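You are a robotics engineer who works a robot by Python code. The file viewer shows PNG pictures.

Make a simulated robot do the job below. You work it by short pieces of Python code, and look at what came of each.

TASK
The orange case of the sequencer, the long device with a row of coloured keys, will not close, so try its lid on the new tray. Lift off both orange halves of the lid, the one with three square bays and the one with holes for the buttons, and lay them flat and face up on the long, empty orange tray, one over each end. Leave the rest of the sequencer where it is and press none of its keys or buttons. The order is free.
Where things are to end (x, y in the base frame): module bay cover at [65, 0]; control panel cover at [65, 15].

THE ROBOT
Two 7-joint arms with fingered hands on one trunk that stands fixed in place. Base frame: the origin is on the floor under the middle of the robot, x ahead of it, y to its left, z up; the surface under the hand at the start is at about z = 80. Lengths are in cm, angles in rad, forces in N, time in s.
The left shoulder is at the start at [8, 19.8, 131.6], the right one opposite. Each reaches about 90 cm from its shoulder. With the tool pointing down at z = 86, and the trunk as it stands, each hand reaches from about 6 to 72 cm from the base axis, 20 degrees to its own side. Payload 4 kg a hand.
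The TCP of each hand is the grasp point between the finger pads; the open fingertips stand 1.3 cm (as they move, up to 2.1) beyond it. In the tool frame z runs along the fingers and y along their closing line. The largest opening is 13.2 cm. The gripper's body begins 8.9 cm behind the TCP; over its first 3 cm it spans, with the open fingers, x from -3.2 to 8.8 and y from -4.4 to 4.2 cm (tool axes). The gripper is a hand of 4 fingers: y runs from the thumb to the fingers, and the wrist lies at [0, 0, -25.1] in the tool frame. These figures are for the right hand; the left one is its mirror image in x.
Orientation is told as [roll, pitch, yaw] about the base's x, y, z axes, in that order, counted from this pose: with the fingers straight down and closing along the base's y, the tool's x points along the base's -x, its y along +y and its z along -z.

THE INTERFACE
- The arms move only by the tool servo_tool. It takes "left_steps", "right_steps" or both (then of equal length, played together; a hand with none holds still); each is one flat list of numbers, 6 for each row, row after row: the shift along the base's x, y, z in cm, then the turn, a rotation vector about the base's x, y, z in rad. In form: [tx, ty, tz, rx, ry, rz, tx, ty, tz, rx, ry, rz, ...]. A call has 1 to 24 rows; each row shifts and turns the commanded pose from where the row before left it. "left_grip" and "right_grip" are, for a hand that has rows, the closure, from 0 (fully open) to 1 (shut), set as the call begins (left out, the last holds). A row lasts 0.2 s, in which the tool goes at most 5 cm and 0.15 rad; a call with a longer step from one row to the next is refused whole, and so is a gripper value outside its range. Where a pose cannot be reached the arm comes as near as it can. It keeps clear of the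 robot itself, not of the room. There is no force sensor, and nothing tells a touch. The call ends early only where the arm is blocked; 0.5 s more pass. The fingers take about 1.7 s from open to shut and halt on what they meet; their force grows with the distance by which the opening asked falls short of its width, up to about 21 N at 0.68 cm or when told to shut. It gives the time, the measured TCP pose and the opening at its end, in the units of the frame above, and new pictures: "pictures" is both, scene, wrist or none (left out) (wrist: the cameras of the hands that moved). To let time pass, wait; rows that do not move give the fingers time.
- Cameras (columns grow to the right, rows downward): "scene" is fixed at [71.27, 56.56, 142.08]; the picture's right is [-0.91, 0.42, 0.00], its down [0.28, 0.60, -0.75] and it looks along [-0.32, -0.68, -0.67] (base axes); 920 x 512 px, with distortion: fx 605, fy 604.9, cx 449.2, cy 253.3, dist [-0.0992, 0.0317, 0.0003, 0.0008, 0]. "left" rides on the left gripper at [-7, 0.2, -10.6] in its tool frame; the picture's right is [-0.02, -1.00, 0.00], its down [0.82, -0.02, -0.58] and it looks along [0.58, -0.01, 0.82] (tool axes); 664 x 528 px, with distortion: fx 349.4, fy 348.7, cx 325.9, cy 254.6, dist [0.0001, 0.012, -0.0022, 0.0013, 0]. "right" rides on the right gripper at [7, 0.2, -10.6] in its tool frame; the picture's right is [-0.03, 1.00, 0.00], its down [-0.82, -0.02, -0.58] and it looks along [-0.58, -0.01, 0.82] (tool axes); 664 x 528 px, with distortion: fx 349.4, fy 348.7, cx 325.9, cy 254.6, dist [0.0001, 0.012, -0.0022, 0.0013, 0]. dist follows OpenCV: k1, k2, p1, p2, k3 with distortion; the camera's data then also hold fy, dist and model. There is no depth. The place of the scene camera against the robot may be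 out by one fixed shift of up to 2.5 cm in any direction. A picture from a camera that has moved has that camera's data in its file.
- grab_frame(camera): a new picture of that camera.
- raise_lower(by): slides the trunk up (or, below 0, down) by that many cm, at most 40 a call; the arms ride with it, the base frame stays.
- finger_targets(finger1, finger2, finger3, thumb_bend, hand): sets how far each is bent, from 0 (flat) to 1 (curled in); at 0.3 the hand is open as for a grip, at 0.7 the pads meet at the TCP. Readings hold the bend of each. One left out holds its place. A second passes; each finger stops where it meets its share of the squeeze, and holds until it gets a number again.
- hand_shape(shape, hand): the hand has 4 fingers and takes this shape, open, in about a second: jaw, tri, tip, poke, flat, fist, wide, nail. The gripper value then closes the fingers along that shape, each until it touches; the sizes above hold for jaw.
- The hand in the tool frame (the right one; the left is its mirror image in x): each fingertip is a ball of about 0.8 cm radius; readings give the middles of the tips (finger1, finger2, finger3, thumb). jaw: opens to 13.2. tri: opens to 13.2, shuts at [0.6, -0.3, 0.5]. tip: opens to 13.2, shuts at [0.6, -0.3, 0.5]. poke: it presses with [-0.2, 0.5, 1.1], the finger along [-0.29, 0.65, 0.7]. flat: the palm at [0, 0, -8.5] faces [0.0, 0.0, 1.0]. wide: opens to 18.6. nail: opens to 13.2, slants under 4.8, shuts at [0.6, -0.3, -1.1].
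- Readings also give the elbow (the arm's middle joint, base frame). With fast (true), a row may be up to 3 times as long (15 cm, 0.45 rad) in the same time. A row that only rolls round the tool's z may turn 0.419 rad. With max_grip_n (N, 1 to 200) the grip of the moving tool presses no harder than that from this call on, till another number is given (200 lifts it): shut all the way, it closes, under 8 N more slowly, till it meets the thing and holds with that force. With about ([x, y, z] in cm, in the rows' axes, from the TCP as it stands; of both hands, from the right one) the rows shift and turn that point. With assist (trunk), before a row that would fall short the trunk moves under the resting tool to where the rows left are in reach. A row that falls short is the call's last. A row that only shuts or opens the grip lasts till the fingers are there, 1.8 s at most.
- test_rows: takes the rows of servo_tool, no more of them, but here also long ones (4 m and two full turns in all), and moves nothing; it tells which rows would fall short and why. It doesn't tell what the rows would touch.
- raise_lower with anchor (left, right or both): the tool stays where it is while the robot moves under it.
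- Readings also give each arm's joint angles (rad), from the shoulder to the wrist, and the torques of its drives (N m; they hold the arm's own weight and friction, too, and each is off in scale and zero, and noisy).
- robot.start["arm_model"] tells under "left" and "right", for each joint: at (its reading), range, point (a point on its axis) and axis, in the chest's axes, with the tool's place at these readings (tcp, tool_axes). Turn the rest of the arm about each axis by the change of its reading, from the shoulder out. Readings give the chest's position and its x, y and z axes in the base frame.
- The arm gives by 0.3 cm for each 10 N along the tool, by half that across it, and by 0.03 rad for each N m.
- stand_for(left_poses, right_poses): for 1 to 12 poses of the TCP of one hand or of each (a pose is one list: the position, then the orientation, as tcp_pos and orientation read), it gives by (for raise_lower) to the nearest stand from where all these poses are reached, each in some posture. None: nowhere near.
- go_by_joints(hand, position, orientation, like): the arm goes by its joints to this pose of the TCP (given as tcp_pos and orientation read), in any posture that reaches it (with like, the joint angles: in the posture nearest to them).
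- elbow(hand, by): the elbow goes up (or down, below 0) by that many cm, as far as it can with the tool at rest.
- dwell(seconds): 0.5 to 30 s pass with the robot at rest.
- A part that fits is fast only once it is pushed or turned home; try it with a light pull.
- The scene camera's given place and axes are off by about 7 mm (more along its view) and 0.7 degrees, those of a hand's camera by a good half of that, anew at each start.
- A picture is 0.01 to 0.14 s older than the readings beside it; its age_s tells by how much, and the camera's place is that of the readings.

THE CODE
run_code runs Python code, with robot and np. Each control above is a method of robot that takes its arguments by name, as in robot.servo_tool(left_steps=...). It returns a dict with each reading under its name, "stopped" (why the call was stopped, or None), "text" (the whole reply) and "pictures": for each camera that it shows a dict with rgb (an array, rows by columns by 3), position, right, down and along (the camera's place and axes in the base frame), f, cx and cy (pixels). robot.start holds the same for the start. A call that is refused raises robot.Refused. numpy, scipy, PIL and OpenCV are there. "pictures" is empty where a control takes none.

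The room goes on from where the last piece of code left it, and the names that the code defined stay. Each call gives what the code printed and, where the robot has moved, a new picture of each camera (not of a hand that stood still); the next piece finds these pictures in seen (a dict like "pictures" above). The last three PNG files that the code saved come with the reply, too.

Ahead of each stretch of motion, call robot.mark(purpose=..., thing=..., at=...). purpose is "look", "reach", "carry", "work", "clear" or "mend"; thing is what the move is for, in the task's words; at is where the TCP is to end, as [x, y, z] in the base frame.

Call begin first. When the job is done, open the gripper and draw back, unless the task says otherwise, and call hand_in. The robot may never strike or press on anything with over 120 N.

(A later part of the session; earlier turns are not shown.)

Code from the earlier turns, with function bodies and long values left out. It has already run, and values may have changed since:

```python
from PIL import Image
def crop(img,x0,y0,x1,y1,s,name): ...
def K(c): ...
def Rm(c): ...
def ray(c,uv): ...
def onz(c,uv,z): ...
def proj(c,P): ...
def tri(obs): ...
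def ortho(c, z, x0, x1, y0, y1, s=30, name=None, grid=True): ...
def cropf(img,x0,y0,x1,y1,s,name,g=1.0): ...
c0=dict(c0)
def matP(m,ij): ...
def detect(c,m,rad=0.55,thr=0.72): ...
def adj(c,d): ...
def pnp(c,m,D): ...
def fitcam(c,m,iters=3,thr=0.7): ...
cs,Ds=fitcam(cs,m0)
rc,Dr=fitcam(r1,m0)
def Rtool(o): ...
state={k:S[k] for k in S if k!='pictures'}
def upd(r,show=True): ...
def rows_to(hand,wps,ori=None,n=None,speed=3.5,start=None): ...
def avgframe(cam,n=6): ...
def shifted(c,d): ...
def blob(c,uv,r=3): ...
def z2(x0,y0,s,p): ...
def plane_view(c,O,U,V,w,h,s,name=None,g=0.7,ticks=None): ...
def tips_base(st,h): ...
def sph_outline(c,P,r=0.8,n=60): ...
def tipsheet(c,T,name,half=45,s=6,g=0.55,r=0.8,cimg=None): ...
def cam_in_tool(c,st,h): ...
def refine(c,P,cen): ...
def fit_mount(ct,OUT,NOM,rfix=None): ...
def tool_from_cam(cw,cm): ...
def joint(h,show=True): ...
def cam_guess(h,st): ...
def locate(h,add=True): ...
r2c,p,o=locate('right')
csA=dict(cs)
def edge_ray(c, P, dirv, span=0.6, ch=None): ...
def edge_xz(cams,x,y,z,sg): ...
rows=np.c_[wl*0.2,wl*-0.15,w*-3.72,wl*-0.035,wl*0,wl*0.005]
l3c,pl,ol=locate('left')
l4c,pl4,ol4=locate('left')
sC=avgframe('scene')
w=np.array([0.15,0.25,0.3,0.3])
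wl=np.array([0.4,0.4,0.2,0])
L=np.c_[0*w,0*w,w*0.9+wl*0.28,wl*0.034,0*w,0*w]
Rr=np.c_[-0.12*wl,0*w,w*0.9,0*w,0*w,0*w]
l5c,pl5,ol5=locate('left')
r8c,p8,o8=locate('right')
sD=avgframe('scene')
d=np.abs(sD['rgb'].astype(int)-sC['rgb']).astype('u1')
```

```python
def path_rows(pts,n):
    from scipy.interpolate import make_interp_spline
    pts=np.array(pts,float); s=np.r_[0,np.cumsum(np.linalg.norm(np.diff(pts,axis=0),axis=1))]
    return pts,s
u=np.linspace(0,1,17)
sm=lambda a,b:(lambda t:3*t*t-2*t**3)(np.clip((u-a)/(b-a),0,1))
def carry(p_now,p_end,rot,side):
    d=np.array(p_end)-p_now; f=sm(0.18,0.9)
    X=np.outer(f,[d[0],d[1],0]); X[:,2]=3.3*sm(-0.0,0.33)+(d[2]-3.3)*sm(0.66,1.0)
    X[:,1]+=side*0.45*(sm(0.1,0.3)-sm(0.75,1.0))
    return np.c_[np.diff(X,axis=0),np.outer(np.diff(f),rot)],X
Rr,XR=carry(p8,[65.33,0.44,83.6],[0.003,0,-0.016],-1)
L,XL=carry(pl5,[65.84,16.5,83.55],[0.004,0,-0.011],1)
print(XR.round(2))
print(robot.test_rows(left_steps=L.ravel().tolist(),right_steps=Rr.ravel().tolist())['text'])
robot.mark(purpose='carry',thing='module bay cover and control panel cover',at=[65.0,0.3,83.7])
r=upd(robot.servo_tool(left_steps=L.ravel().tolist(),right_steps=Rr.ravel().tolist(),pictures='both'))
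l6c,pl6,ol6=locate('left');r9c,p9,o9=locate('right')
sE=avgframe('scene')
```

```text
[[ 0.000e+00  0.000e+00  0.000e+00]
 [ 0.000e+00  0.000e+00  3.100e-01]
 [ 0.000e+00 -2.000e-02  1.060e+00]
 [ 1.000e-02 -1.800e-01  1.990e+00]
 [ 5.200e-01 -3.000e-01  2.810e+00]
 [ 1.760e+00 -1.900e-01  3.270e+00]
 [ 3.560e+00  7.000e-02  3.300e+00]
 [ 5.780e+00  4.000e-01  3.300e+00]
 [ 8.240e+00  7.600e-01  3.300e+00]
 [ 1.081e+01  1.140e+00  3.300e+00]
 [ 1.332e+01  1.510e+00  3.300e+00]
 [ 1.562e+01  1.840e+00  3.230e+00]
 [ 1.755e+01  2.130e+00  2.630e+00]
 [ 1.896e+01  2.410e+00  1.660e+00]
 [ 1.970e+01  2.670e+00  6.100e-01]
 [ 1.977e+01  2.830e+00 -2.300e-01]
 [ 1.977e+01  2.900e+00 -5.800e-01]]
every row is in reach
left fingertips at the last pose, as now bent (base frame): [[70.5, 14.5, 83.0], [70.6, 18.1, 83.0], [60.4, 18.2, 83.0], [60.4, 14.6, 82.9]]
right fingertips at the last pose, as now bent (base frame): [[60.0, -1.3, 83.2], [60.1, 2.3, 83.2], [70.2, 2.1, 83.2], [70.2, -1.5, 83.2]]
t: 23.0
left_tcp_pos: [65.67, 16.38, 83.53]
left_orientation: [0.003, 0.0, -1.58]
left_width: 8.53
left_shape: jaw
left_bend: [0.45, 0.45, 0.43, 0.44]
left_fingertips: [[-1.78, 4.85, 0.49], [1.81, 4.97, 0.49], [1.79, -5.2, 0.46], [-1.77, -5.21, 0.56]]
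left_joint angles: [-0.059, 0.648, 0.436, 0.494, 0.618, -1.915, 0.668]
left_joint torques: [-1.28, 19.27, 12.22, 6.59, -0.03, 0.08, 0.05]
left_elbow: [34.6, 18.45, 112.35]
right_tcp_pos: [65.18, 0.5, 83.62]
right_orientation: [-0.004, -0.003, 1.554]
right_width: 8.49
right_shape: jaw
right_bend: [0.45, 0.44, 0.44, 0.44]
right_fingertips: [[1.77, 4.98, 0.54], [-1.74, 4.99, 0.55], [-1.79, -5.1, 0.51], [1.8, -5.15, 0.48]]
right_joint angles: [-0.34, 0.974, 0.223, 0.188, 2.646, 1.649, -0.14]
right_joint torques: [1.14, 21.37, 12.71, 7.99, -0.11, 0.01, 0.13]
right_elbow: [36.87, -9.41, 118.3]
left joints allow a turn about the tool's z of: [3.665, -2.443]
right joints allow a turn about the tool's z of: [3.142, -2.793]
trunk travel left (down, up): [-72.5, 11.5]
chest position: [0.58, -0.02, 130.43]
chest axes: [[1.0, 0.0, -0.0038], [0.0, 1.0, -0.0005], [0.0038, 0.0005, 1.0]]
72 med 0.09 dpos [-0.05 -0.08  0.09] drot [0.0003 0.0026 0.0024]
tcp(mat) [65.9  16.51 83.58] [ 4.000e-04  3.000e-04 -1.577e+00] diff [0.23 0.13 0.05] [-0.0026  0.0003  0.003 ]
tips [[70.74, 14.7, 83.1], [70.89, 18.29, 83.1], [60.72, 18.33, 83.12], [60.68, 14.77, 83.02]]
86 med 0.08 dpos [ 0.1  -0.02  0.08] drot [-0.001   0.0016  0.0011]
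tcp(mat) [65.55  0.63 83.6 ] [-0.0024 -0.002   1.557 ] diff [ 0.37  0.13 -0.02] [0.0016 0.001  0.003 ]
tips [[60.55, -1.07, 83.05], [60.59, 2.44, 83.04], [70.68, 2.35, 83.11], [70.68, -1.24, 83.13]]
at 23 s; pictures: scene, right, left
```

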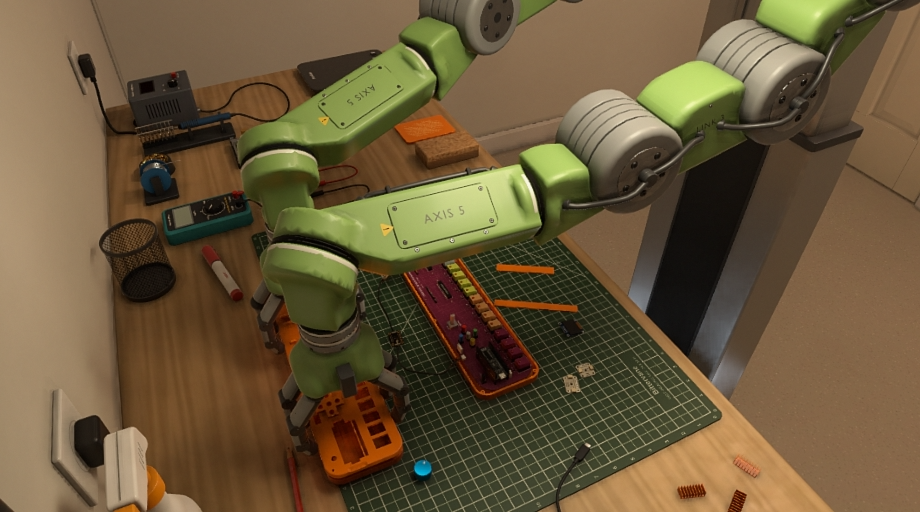

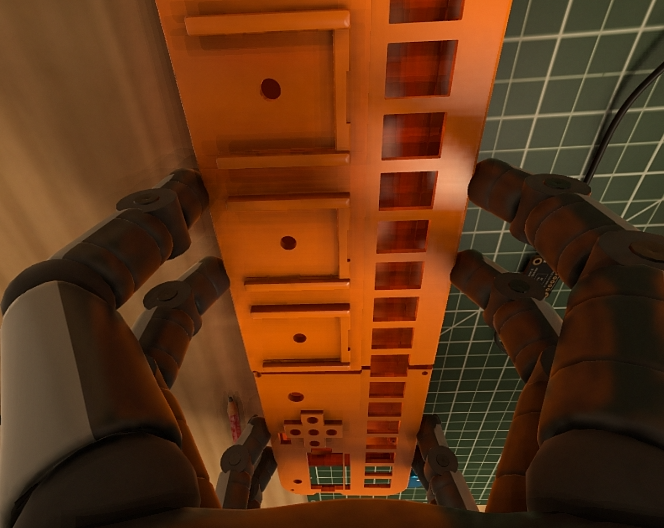

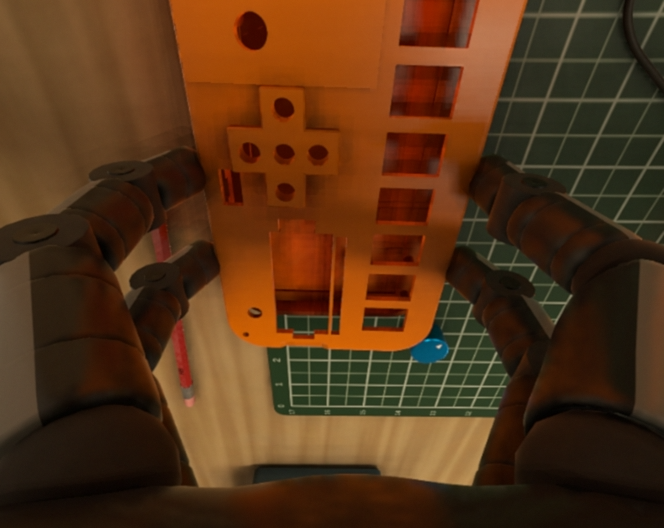

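```python
cropf(r9c['rgb'],240,335,450,425,5.5,'a.png',1.0)
csE=dict(cs);csE['rgb']=sE['rgb']
cropf(sE['rgb'],280,360,430,500,7,'b.png',0.7)
# tray outline
cs0=dict(cs)
for y in(-5,-1,3,11,15,19):
    xc=65.54+0.0165*(y-7.2); o=[]
    for c in(cs0,rc,csA):
        o.append([edge_ray(c,[xc+sg*4.5,y,81.6],[sg,0,0],0.35)[0][0] for sg in(-1,1)])
    o=np.array(o); print('tray',y,o.round(2).tolist(),o.mean(1).round(2))
for x in(63,65,67):
    print('ends',x,[edge_ray(c,[x,-8.3,81.6],[0,-1,0],0.5)[0][1].round(2) for c in(cs0,rc)],edge_ray(cs0,[x,22.7,81.6],[0,1,0],0.4)[0][1].round(2))
# covers
def cover_edges(c,ys,xc,z):
    for y in ys:
        a=edge_ray(c,[xc-4.46,y,z],[-1,0,0],0.4)[0];b=edge_ray(c,[xc+4.46,y,z],[1,0,0],0.4)[0]
        print('  y',y,a[0].round(2),b[0].round(2),'mid',((a[0]+b[0])/2).round(2),'w',(b[0]-a[0]).round(2))
print('seated');cover_edges(r2c,(-9,-7,-3,1,4,7,10,14,17),45.74,82.4)
print('right');cover_edges(r9c,(-6,-4,0.5,5,7,10,12),65.55,83.3)
print('left');cover_edges(l6c,(10.5,12,13,16.5,20.5,21.3),65.75,83.33)
a=ortho(r9c,83.3,58,73,-8,25,35);b=ortho(l6c,83.33,58,73,-8,25,35)
Image.fromarray(np.vstack([a,b])).save('c.png')
```

```text
tray -5 [[60.74, 69.9], [60.77, 69.86], [60.74, 69.9]] [65.32 65.32 65.32]
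tray -1 [[60.81, 69.95], [60.81, 69.94], [60.8, 69.95]] [65.38 65.38 65.38]
tray 3 [[60.86, 70.01], [60.89, 70.0], [60.86, 70.01]] [65.44 65.44 65.44]
tray 11 [[61.0, 70.15], [61.0, 69.8], [61.0, 70.15]] [65.57 65.4  65.57]
tray 15 [[61.09, 70.19], [61.07, 70.18], [61.09, 70.18]] [65.64 65.62 65.63]
tray 19 [[61.15, 70.26], [61.23, 70.24], [61.15, 70.26]] [65.7  65.74 65.7 ]
ends 63 [np.float64(-8.47), np.float64(-8.39)] 22.8
ends 65 [np.float64(-8.46), np.float64(-8.45)] 22.74
ends 67 [np.float64(-8.51), np.float64(-8.47)] 22.73
seated
  y -9 41.24 50.2 mid 45.72 w 8.96
  y -7 41.24 50.19 mid 45.71 w 8.95
  y -3 41.24 50.19 mid 45.72 w 8.95
  y 1 41.24 50.2 mid 45.72 w 8.96
  y 4 41.25 50.19 mid 45.72 w 8.95
  y 7 41.25 50.19 mid 45.72 w 8.95
  y 10 41.24 50.19 mid 45.72 w 8.94
  y 14 41.24 50.19 mid 45.72 w 8.95
  y 17 41.25 50.19 mid 45.72 w 8.94
right
  y -6 61.15 70.02 mid 65.58 w 8.87
  y -4 61.15 70.04 mid 65.6 w 8.89
  y 0.5 61.18 70.09 mid 65.63 w 8.91
  y 5 61.18 70.15 mid 65.67 w 8.97
  y 7 61.19 70.18 mid 65.69 w 8.99
  y 10 61.23 70.13 mid 65.68 w 8.9
  y 12 61.24 70.15 mid 65.7 w 8.91
left
  y 10.5 61.24 70.13 mid 65.69 w 8.89
  y 12 61.25 70.16 mid 65.7 w 8.91
  y 13 61.26 70.17 mid 65.71 w 8.9
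  y 16.5 61.28 70.23 mid 65.76 w 8.95
  y 20.5 61.29 70.27 mid 65.78 w 8.98
  y 21.3 61.3 70.29 mid 65.79 w 8.99
at 23 s; pictures: a.png, b.png, c.png
```

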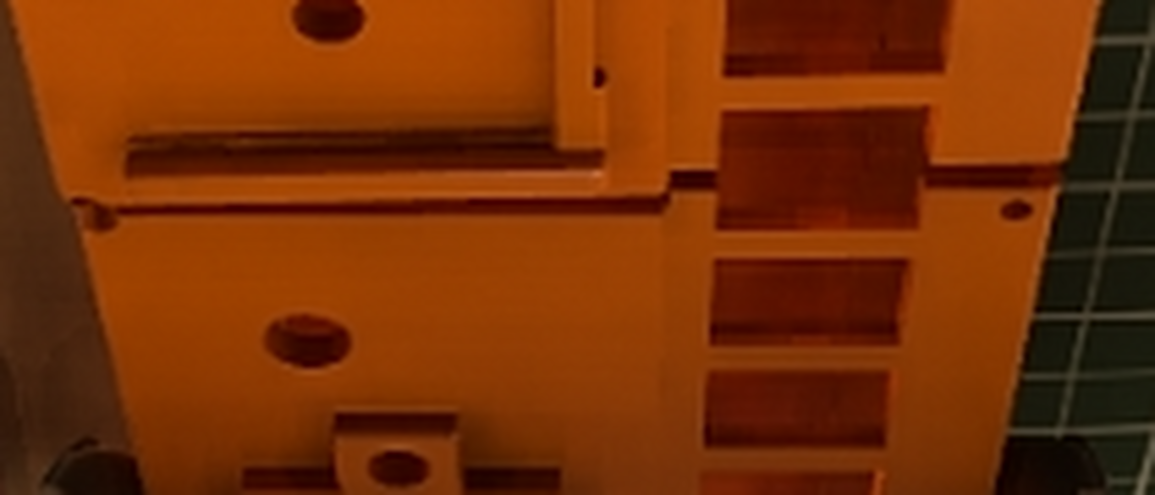

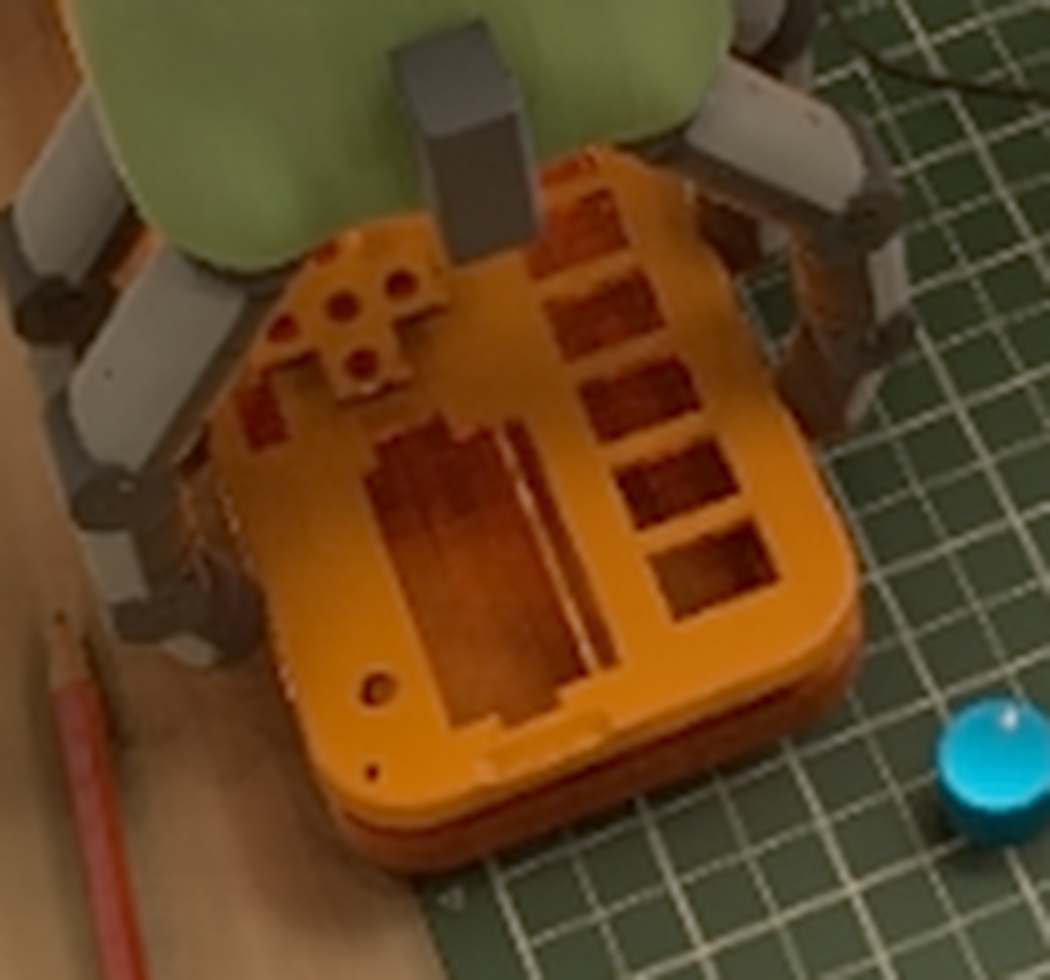

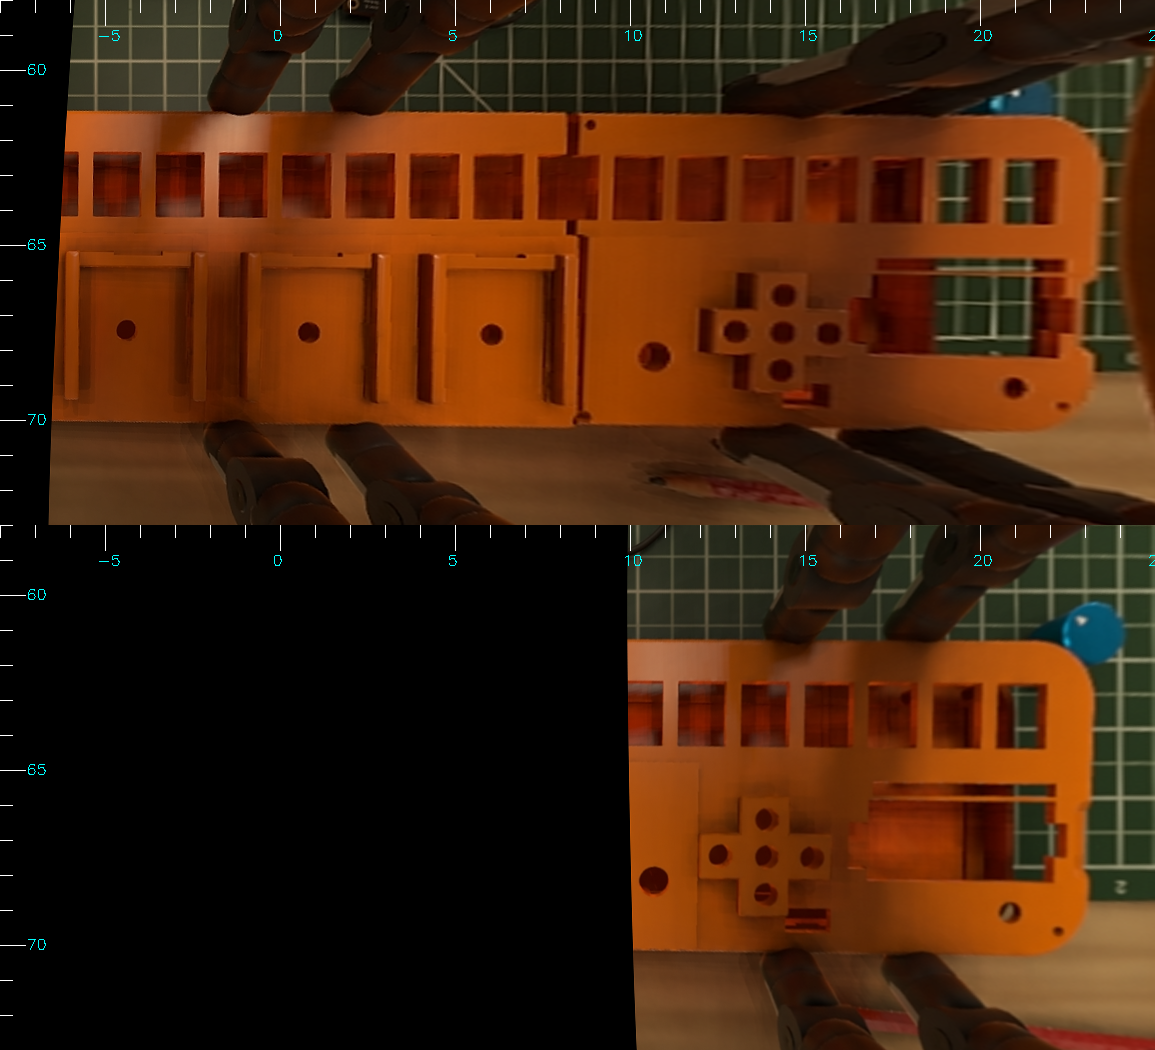

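```python
w=np.array([0.2,0.35,0.3,0.15]); wl=np.array([0.45,0.4,0.15,0])
Rr=np.c_[-0.24*wl,-0.15*wl,-0.75*w,-0.008*wl,0*w,-0.007*wl]
L=np.c_[-0.11*wl,-0.22*wl,-0.8*w,-0.009*wl,0*w,-0.007*wl]
robot.mark(purpose='carry',thing='module bay cover and control panel cover',at=[64.95,0.35,82.85])
r=upd(robot.servo_tool(left_steps=L.ravel().tolist(),right_steps=Rr.ravel().tolist(),pictures='both'),False)
for k in('stopped','left_tcp_pos','left_orientation','left_width','right_tcp_pos','right_orientation','right_width'):print(k,state[k])
l7c,pl7,ol7=locate('left');r10c,p10,o10=locate('right')
def cover_edges(c,ys,z):
    for y in ys:
        xc=65.4+0.016*y
        a=edge_ray(c,[xc-4.46,y,z],[-1,0,0],0.4)[0];b=edge_ray(c,[xc+4.46,y,z],[1,0,0],0.4)[0]
        print('  y',y,'off',((a[0]+b[0])/2-xc).round(2),'z',round(z+(c['position'][2]-z)*(1-8.95/(b[0]-a[0])),2))
print('right');cover_edges(r10c,(-6,-4,0.5,5,7,10,12),82.5)
print('left');cover_edges(l7c,(10.5,12,13,16.5,20.5,21),82.5)
cropf(r10c['rgb'],240,335,450,425,5.5,'a.png',1.0)
sF=avgframe('scene');cropf(sF['rgb'],280,360,430,500,7,'b.png',0.7)
```

```text
stopped None
left_tcp_pos [65.39, 16.02, 82.69]
left_orientation [-0.002, -0.008, -1.588]
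left_width 8.53
right_tcp_pos [64.83, 0.19, 83.03]
right_orientation [0.002, 0.005, 1.547]
right_width 8.49
74 med 0.09 dpos [ 0.07 -0.01  0.05] drot [ 0.0034 -0.0005  0.0031]
tcp(mat) [65.77 16.25 82.73] [-0.0016 -0.0046 -1.5842] diff [0.38 0.23 0.04] [0.0004 0.0034 0.0038]
tips [[70.6, 14.41, 82.24], [70.77, 17.99, 82.22], [60.6, 18.11, 82.27], [60.54, 14.55, 82.18]]
69 med 0.077 dpos [-0.06  0.04  0.03] drot [-0.0011  0.0006 -0.0004]
tcp(mat) [65.07  0.38 82.96] [0.0026 0.0061 1.5485] diff [ 0.24  0.19 -0.07] [0.0006 0.0011 0.0015]
tips [[60.05, -1.28, 82.45], [60.12, 2.23, 82.41], [70.21, 2.05, 82.43], [70.18, -1.54, 82.48]]
right
  y -6 off -0.27 z 82.6
  y -4 off -0.27 z 82.61
  y 0.5 off -0.26 z 82.6
  y 5 off -0.26 z 82.63
  y 7 off -0.25 z 82.64
  y 10 off -0.05 z 82.4
  y 12 off -0.05 z 82.4
left
  y 10.5 off -0.06 z 82.42
  y 12 off -0.05 z 82.45
  y 13 off -0.04 z 82.44
  y 16.5 off -0.03 z 82.46
  y 20.5 off -0.04 z 82.5
  y 21 off -0.04 z 82.51
at 25 s; pictures: scene, right, left, a.png, b.png
```

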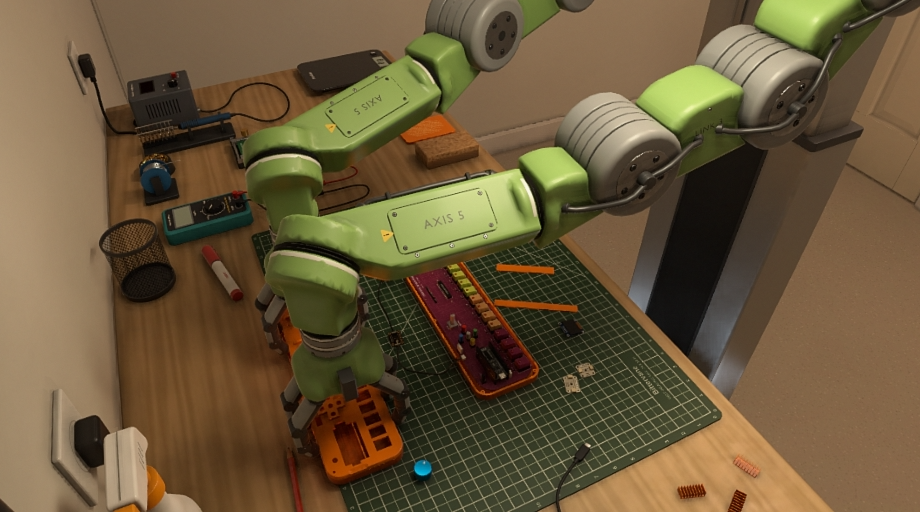

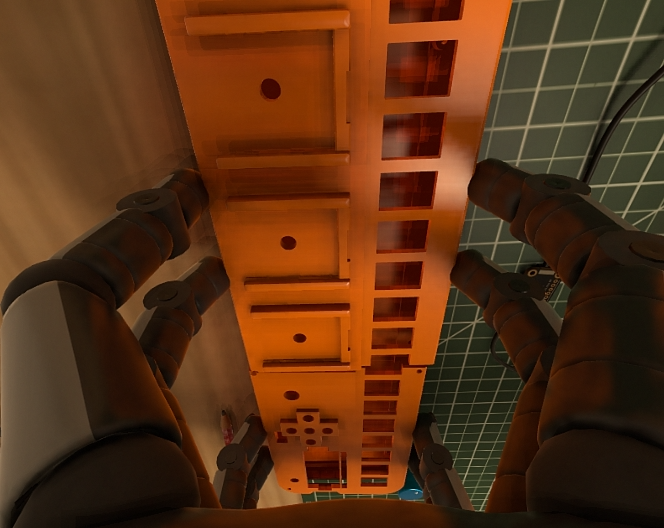

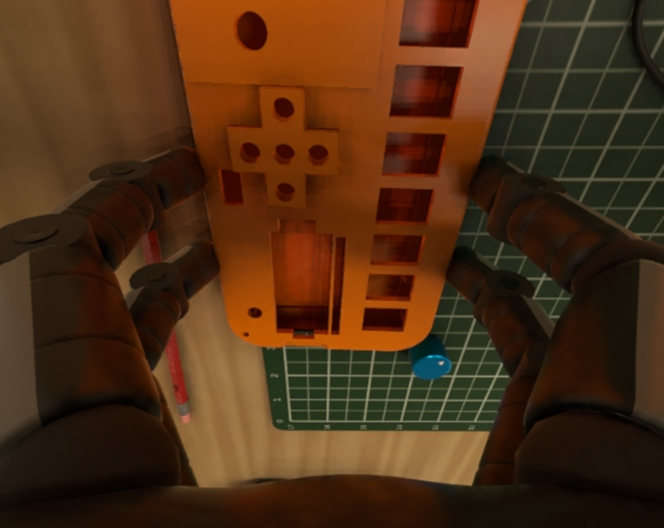

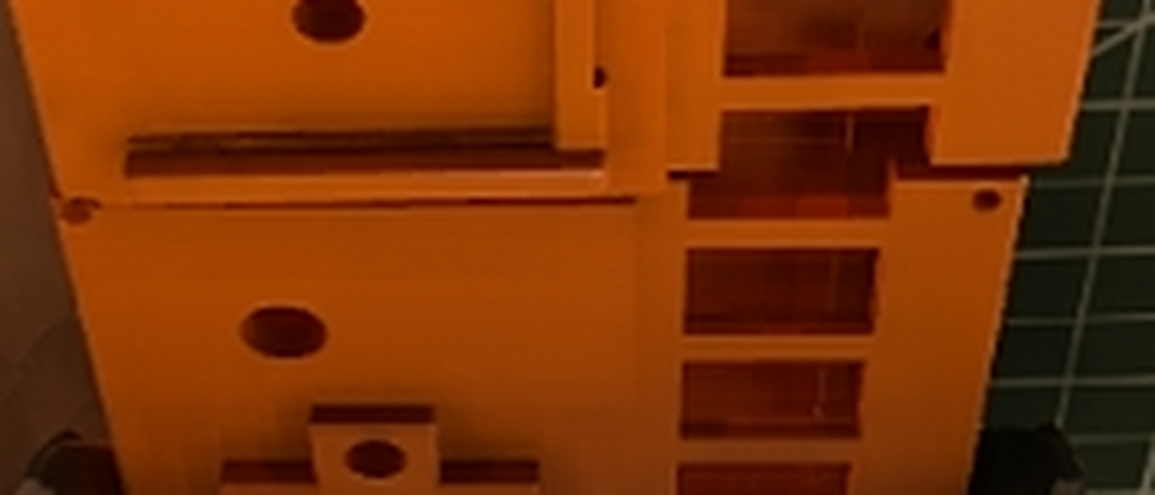

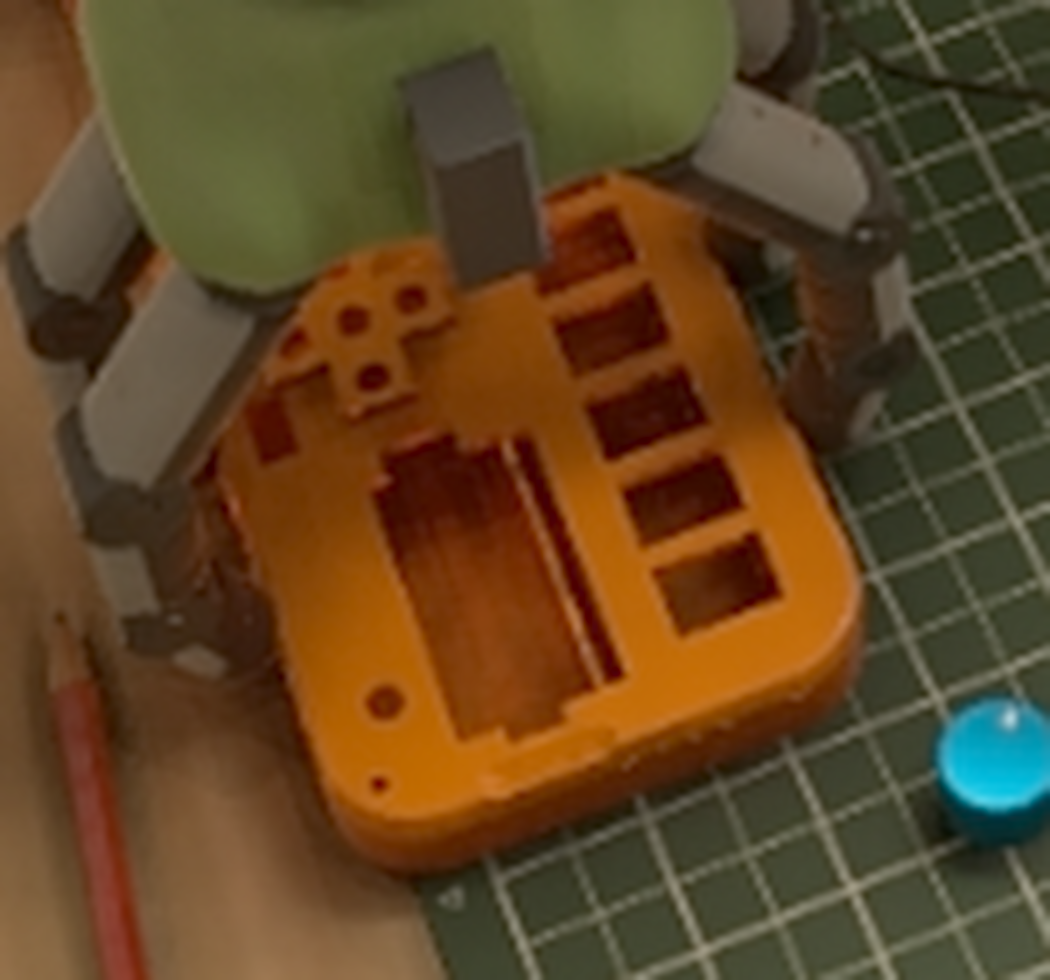

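```python
Rr=np.array([[0.12,0.02,-0.03,0,0,0],[0.07,0,-0.1,0,0,0],[0,0,-0.12,0,0,0]])
L=np.array([[0.02,0,-0.05,-0.003,0,0],[0,0,-0.08,0,0,0],[0,0,-0.07,0,0,0]])
robot.mark(purpose='carry',thing='module bay cover and control panel cover',at=[65.05,0.25,82.7])
r=upd(robot.servo_tool(left_steps=L.ravel().tolist(),right_steps=Rr.ravel().tolist(),pictures='both'),False)
for k in('stopped','left_tcp_pos','left_orientation','left_width','right_tcp_pos','right_orientation','right_width'):print(k,state[k])
l8c,pl8,ol8=locate('left');r11c,p11,o11=locate('right')
print('right');cover_edges(r11c,(-6,-4,0.5,5,7,10,12),82.3)
print('left');cover_edges(l8c,(10.5,12,13,16.5,20.5,21),82.3)
cropf(r11c['rgb'],240,335,450,425,5.5,'a.png',1.0)
sG=avgframe('scene');cropf(sG['rgb'],280,360,430,500,7,'b.png',0.7)
```

```text
stopped None
left_tcp_pos [65.41, 16.1, 82.46]
left_orientation [0.0, -0.008, -1.588]
left_width 8.53
right_tcp_pos [64.85, 0.22, 82.64]
right_orientation [0.002, 0.005, 1.547]
right_width 8.49
74 med 0.094 dpos [ 0.08 -0.03  0.13] drot [0.0023 0.0013 0.0035]
tcp(mat) [65.78 16.3  82.57] [-1.3000e-03 -5.7000e-03 -1.5838e+00] diff [0.37 0.2  0.11] [-0.0013  0.0023  0.0042]
tips [[70.6, 14.45, 82.08], [70.77, 18.04, 82.06], [60.6, 18.15, 82.11], [60.54, 14.59, 82.03]]
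59 med 0.073 dpos [0.16 0.   0.06] drot [-0.0018  0.0024 -0.0013]
tcp(mat) [65.3   0.37 82.61] [0.0044 0.0068 1.5477] diff [ 0.45  0.15 -0.03] [0.0024 0.0018 0.0007]
tips [[60.27, -1.29, 82.1], [60.35, 2.22, 82.07], [70.43, 2.04, 82.06], [70.4, -1.55, 82.12]]
right
  y -6 off -0.05 z 82.29
  y -4 off -0.05 z 82.29
  y 0.5 off -0.04 z 82.27
  y 5 off -0.03 z 82.28
  y 7 off -0.02 z 82.25
  y 10 off -0.03 z 82.34
  y 12 off -0.04 z 82.31
left
  y 10.5 off -0.06 z 82.31
  y 12 off -0.05 z 82.34
  y 13 off -0.04 z 82.33
  y 16.5 off -0.02 z 82.32
  y 20.5 off -0.03 z 82.32
  y 21 off -0.03 z 82.32
at 26 s; pictures: scene, right, a.png, b.png
```

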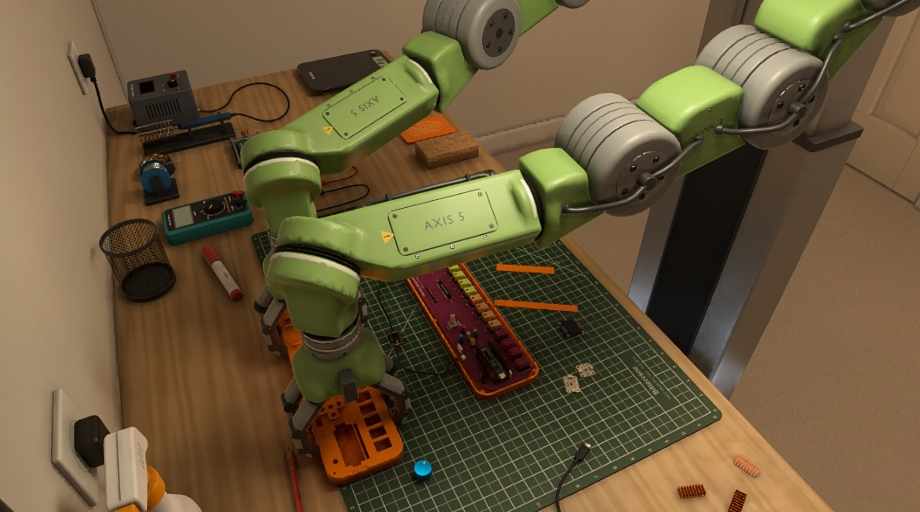

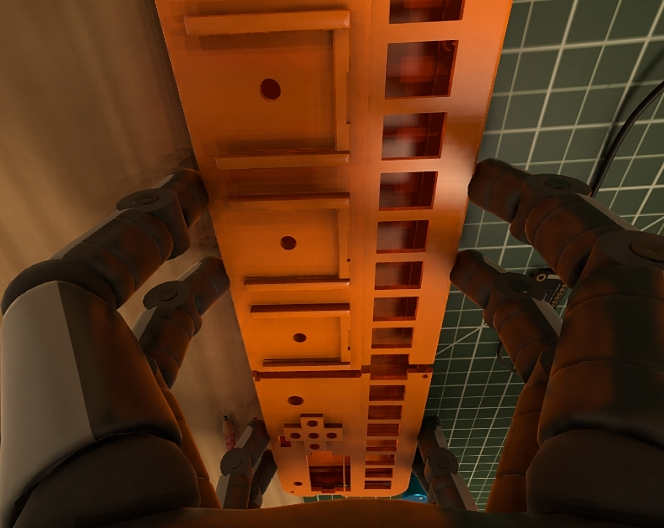

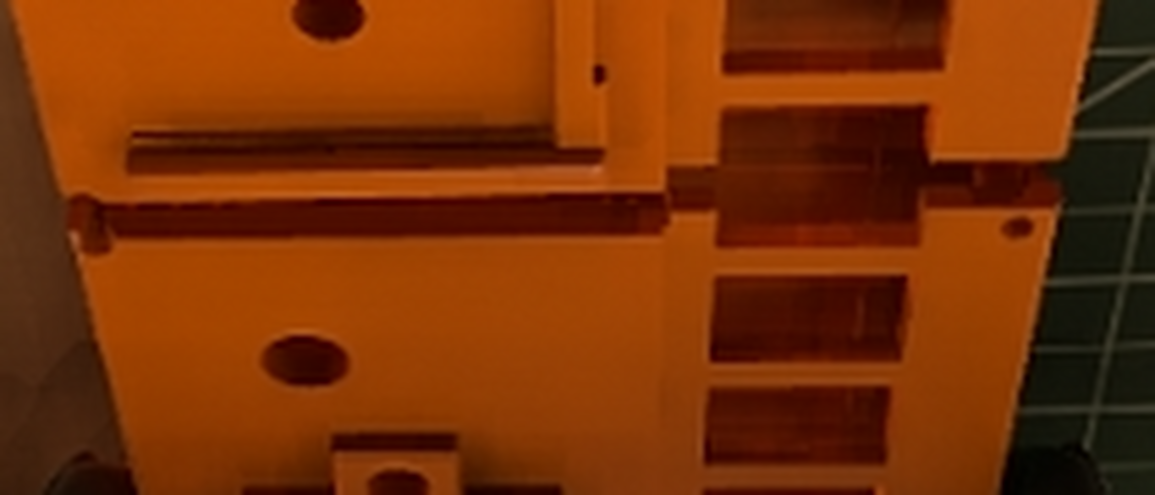

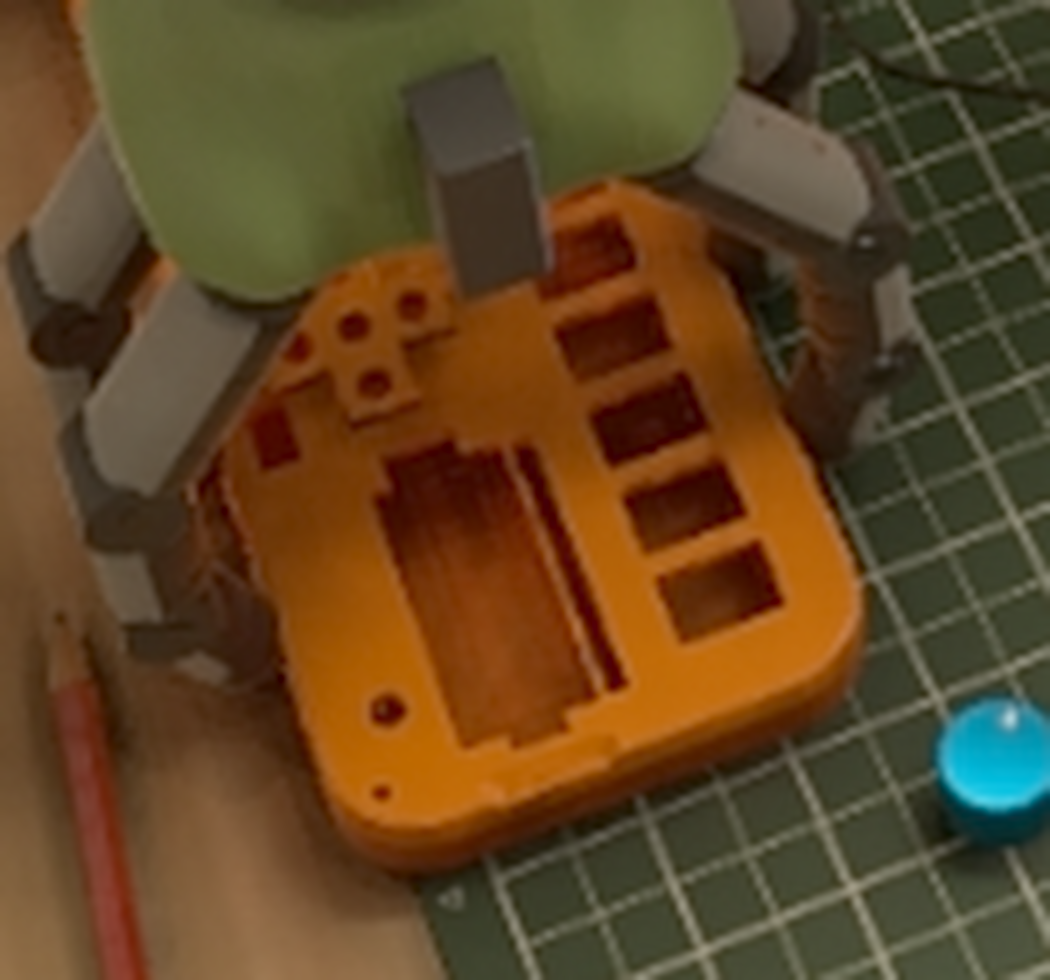

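```python
robot.mark(purpose='clear',thing='module bay cover and control panel cover',at=[64.9,0.2,82.65])
r=upd(robot.servo_tool(left_steps=[0]*6,right_steps=[0]*6,left_grip=0.2,right_grip=0.2,pictures='both'),False)
for k in('stopped','left_tcp_pos','left_width','right_tcp_pos','right_width'):print(k,state[k])
l9c,_,_=locate('left');r12c,_,_=locate('right')
print('right');cover_edges(r12c,(-6,-4,0.5,5,7,10,12),82.3)
print('left');cover_edges(l9c,(10.5,12,13,16.5,20.5,21),82.3)
cropf(r12c['rgb'],240,335,450,425,5.5,'a.png',1.0)
```

```text
stopped None
left_tcp_pos [65.45, 16.09, 82.44]
left_width 10.5
right_tcp_pos [64.87, 0.22, 82.66]
right_width 10.25
74 med 0.089 dpos [ 0.07 -0.03  0.12] drot [0.0028 0.0004 0.0034]
tcp(mat) [65.82 16.3  82.55] [-0.0025 -0.0052 -1.5839] diff [0.37 0.21 0.11] [-0.0005  0.0028  0.0041]
tips [[71.83, 14.34, 82.02], [71.8, 17.95, 82.05], [59.76, 18.14, 82.07], [59.71, 14.52, 82.1]]
54 med 0.084 dpos [0.16 0.01 0.06] drot [-0.0019  0.0024 -0.0009]
tcp(mat) [65.32  0.37 82.62] [0.0043 0.007  1.548 ] diff [ 0.45  0.15 -0.04] [0.0023 0.002  0.001 ]
tips [[59.31, -1.24, 82.15], [59.31, 2.31, 82.16], [71.39, 2.0, 82.04], [71.34, -1.54, 82.08]]
right
  y -6 off -0.05 z 82.26
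  y -4 off -0.04 z 82.27
  y 0.5 off -0.02 z 82.24
  y 5 off -0.01 z 82.24
  y 7 off 0.0 z 82.24
  y 10 off 0.01 z 82.25
  y 12 off 0.01 z 82.23
left
  y 10.5 off -0.01 z 82.24
  y 12 off 0.0 z 82.26
  y 13 off 0.01 z 82.26
  y 16.5 off 0.02 z 82.24
  y 20.5 off 0.01 z 82.24
  y 21 off 0.01 z 82.23
at 28 s; pictures: scene, right, left, a.png
```

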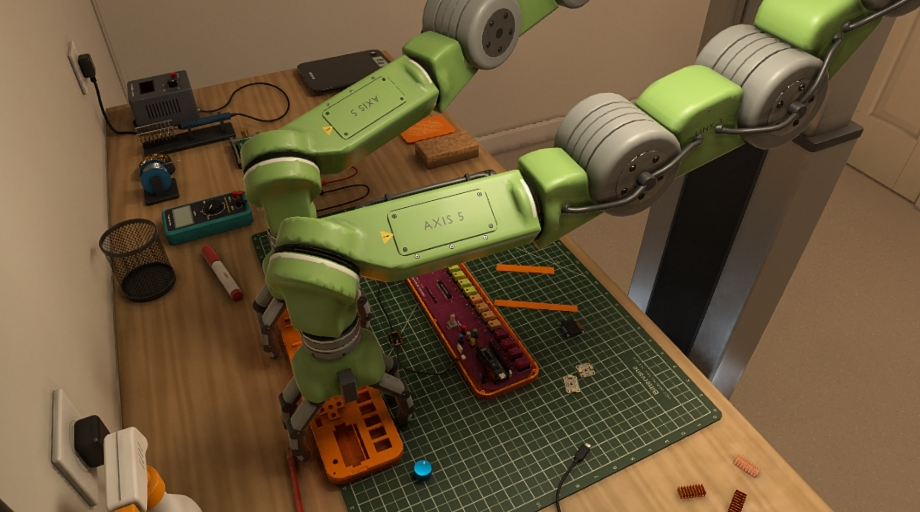

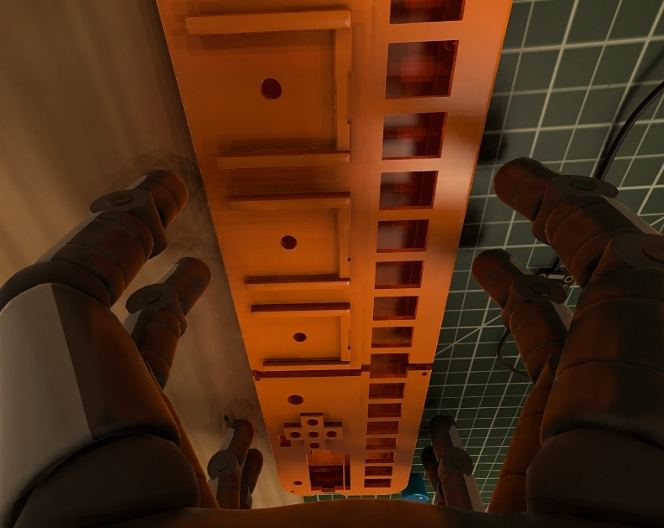

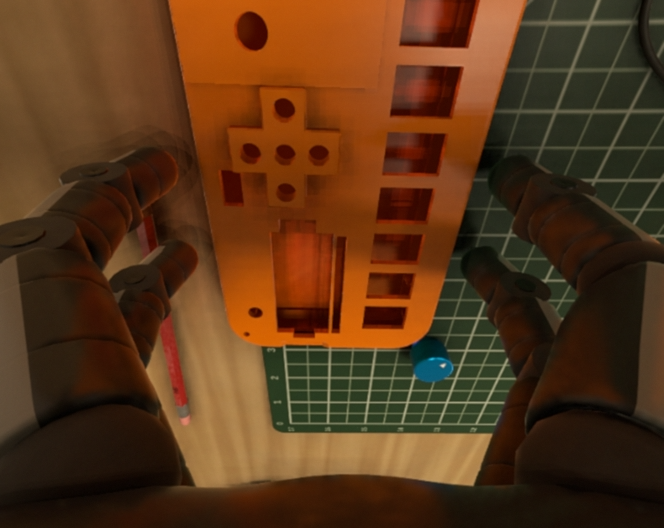

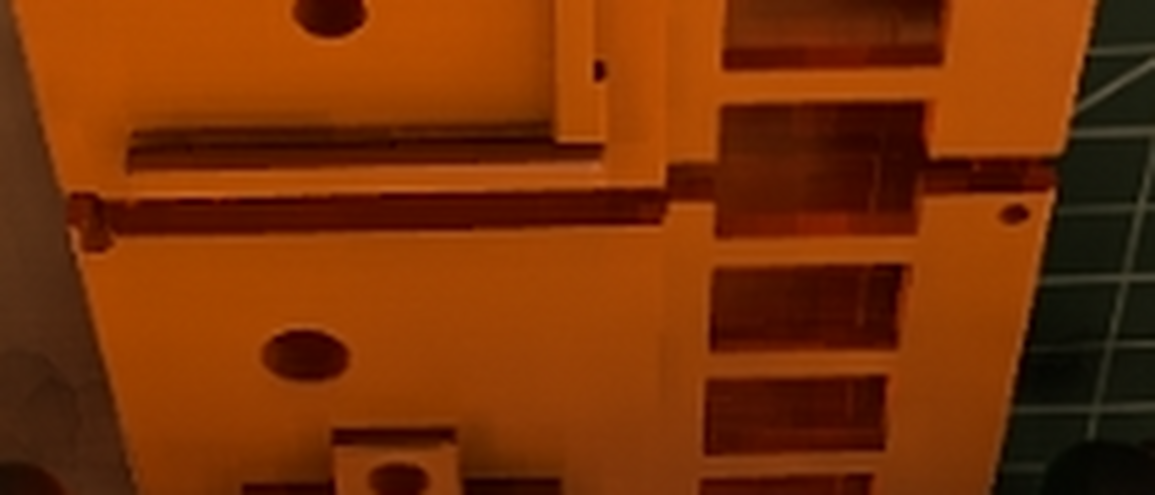

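```python
pr=np.array(state['right_tcp_pos']);pL=np.array(state['left_tcp_pos'])
Rr=rows_to('right',[pr+[0,0,8],pr+[0,-1,15],[52,-14,100]],None,n=12)
L=rows_to('left',[pL+[0,0,8],pL+[0,1,15],[42,22,100]],None,n=12)
print(Rr[:3].round(2),L[:3].round(2),np.linalg.norm(L[:,:3],axis=1).max())
print(robot.test_rows(left_steps=L.ravel().tolist(),right_steps=Rr.ravel().tolist())['text'])
robot.mark(purpose='clear',thing='module bay cover and control panel cover',at=[52,-14,100])
r=upd(robot.servo_tool(left_steps=L.ravel().tolist(),right_steps=Rr.ravel().tolist(),left_grip=0,right_grip=0,pictures='both'),False)
for k in('stopped','left_tcp_pos','left_width','right_tcp_pos','right_width'):print(k,state[k])
sH=avgframe('scene');cropf(sH['rgb'],255,220,570,500,3.5,'a.png',0.8)
csH=dict(cs);csH['rgb']=sH['rgb'];ortho(csH,82.24,38,74,-14,27,25,'b.png')
d=np.abs(sH['rgb'].astype(int)-c0['rgb']).astype('u1');Image.fromarray(np.clip(d*3.,0,255).astype('u1')).save('c.png')
```

```text
[[-0.   -0.02  1.52  0.    0.    0.  ]
 [-0.04 -0.09  2.03  0.    0.    0.  ]
 [-0.18 -0.29  2.42  0.    0.    0.  ]] [[-0.01  0.02  1.76  0.    0.    0.  ]
 [-0.12  0.09  2.34  0.    0.    0.  ]
 [-0.51  0.24  2.76  0.    0.    0.  ]] 3.5305783791278014
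left hand would fall short: row 10, 11, 12 (row 10: joint 3, 6 at its end (1 is at the shoulder); short by 2.1 cm and 0.0 rad; the last pose is in reach with the trunk moved by 5.0 cm; with assist the robot looks for a place from which the rows are in reach)
left fingertips at the last pose, as now bent (base frame): [[48.0, 20.2, 99.6], [48.1, 23.8, 99.6], [36.0, 23.9, 99.6], [35.9, 20.3, 99.6]]
right fingertips at the last pose, as now bent (base frame): [[46.1, -15.7, 99.6], [46.2, -12.1, 99.5], [58.3, -12.3, 99.6], [58.2, -15.9, 99.6]]
stopped None
left_tcp_pos [47.7, 20.89, 99.16]
left_width 13.19
right_tcp_pos [54.28, -11.36, 99.32]
right_width 13.08
at 31 s; pictures: scene, right, left, a.png, b.png, c.png
```

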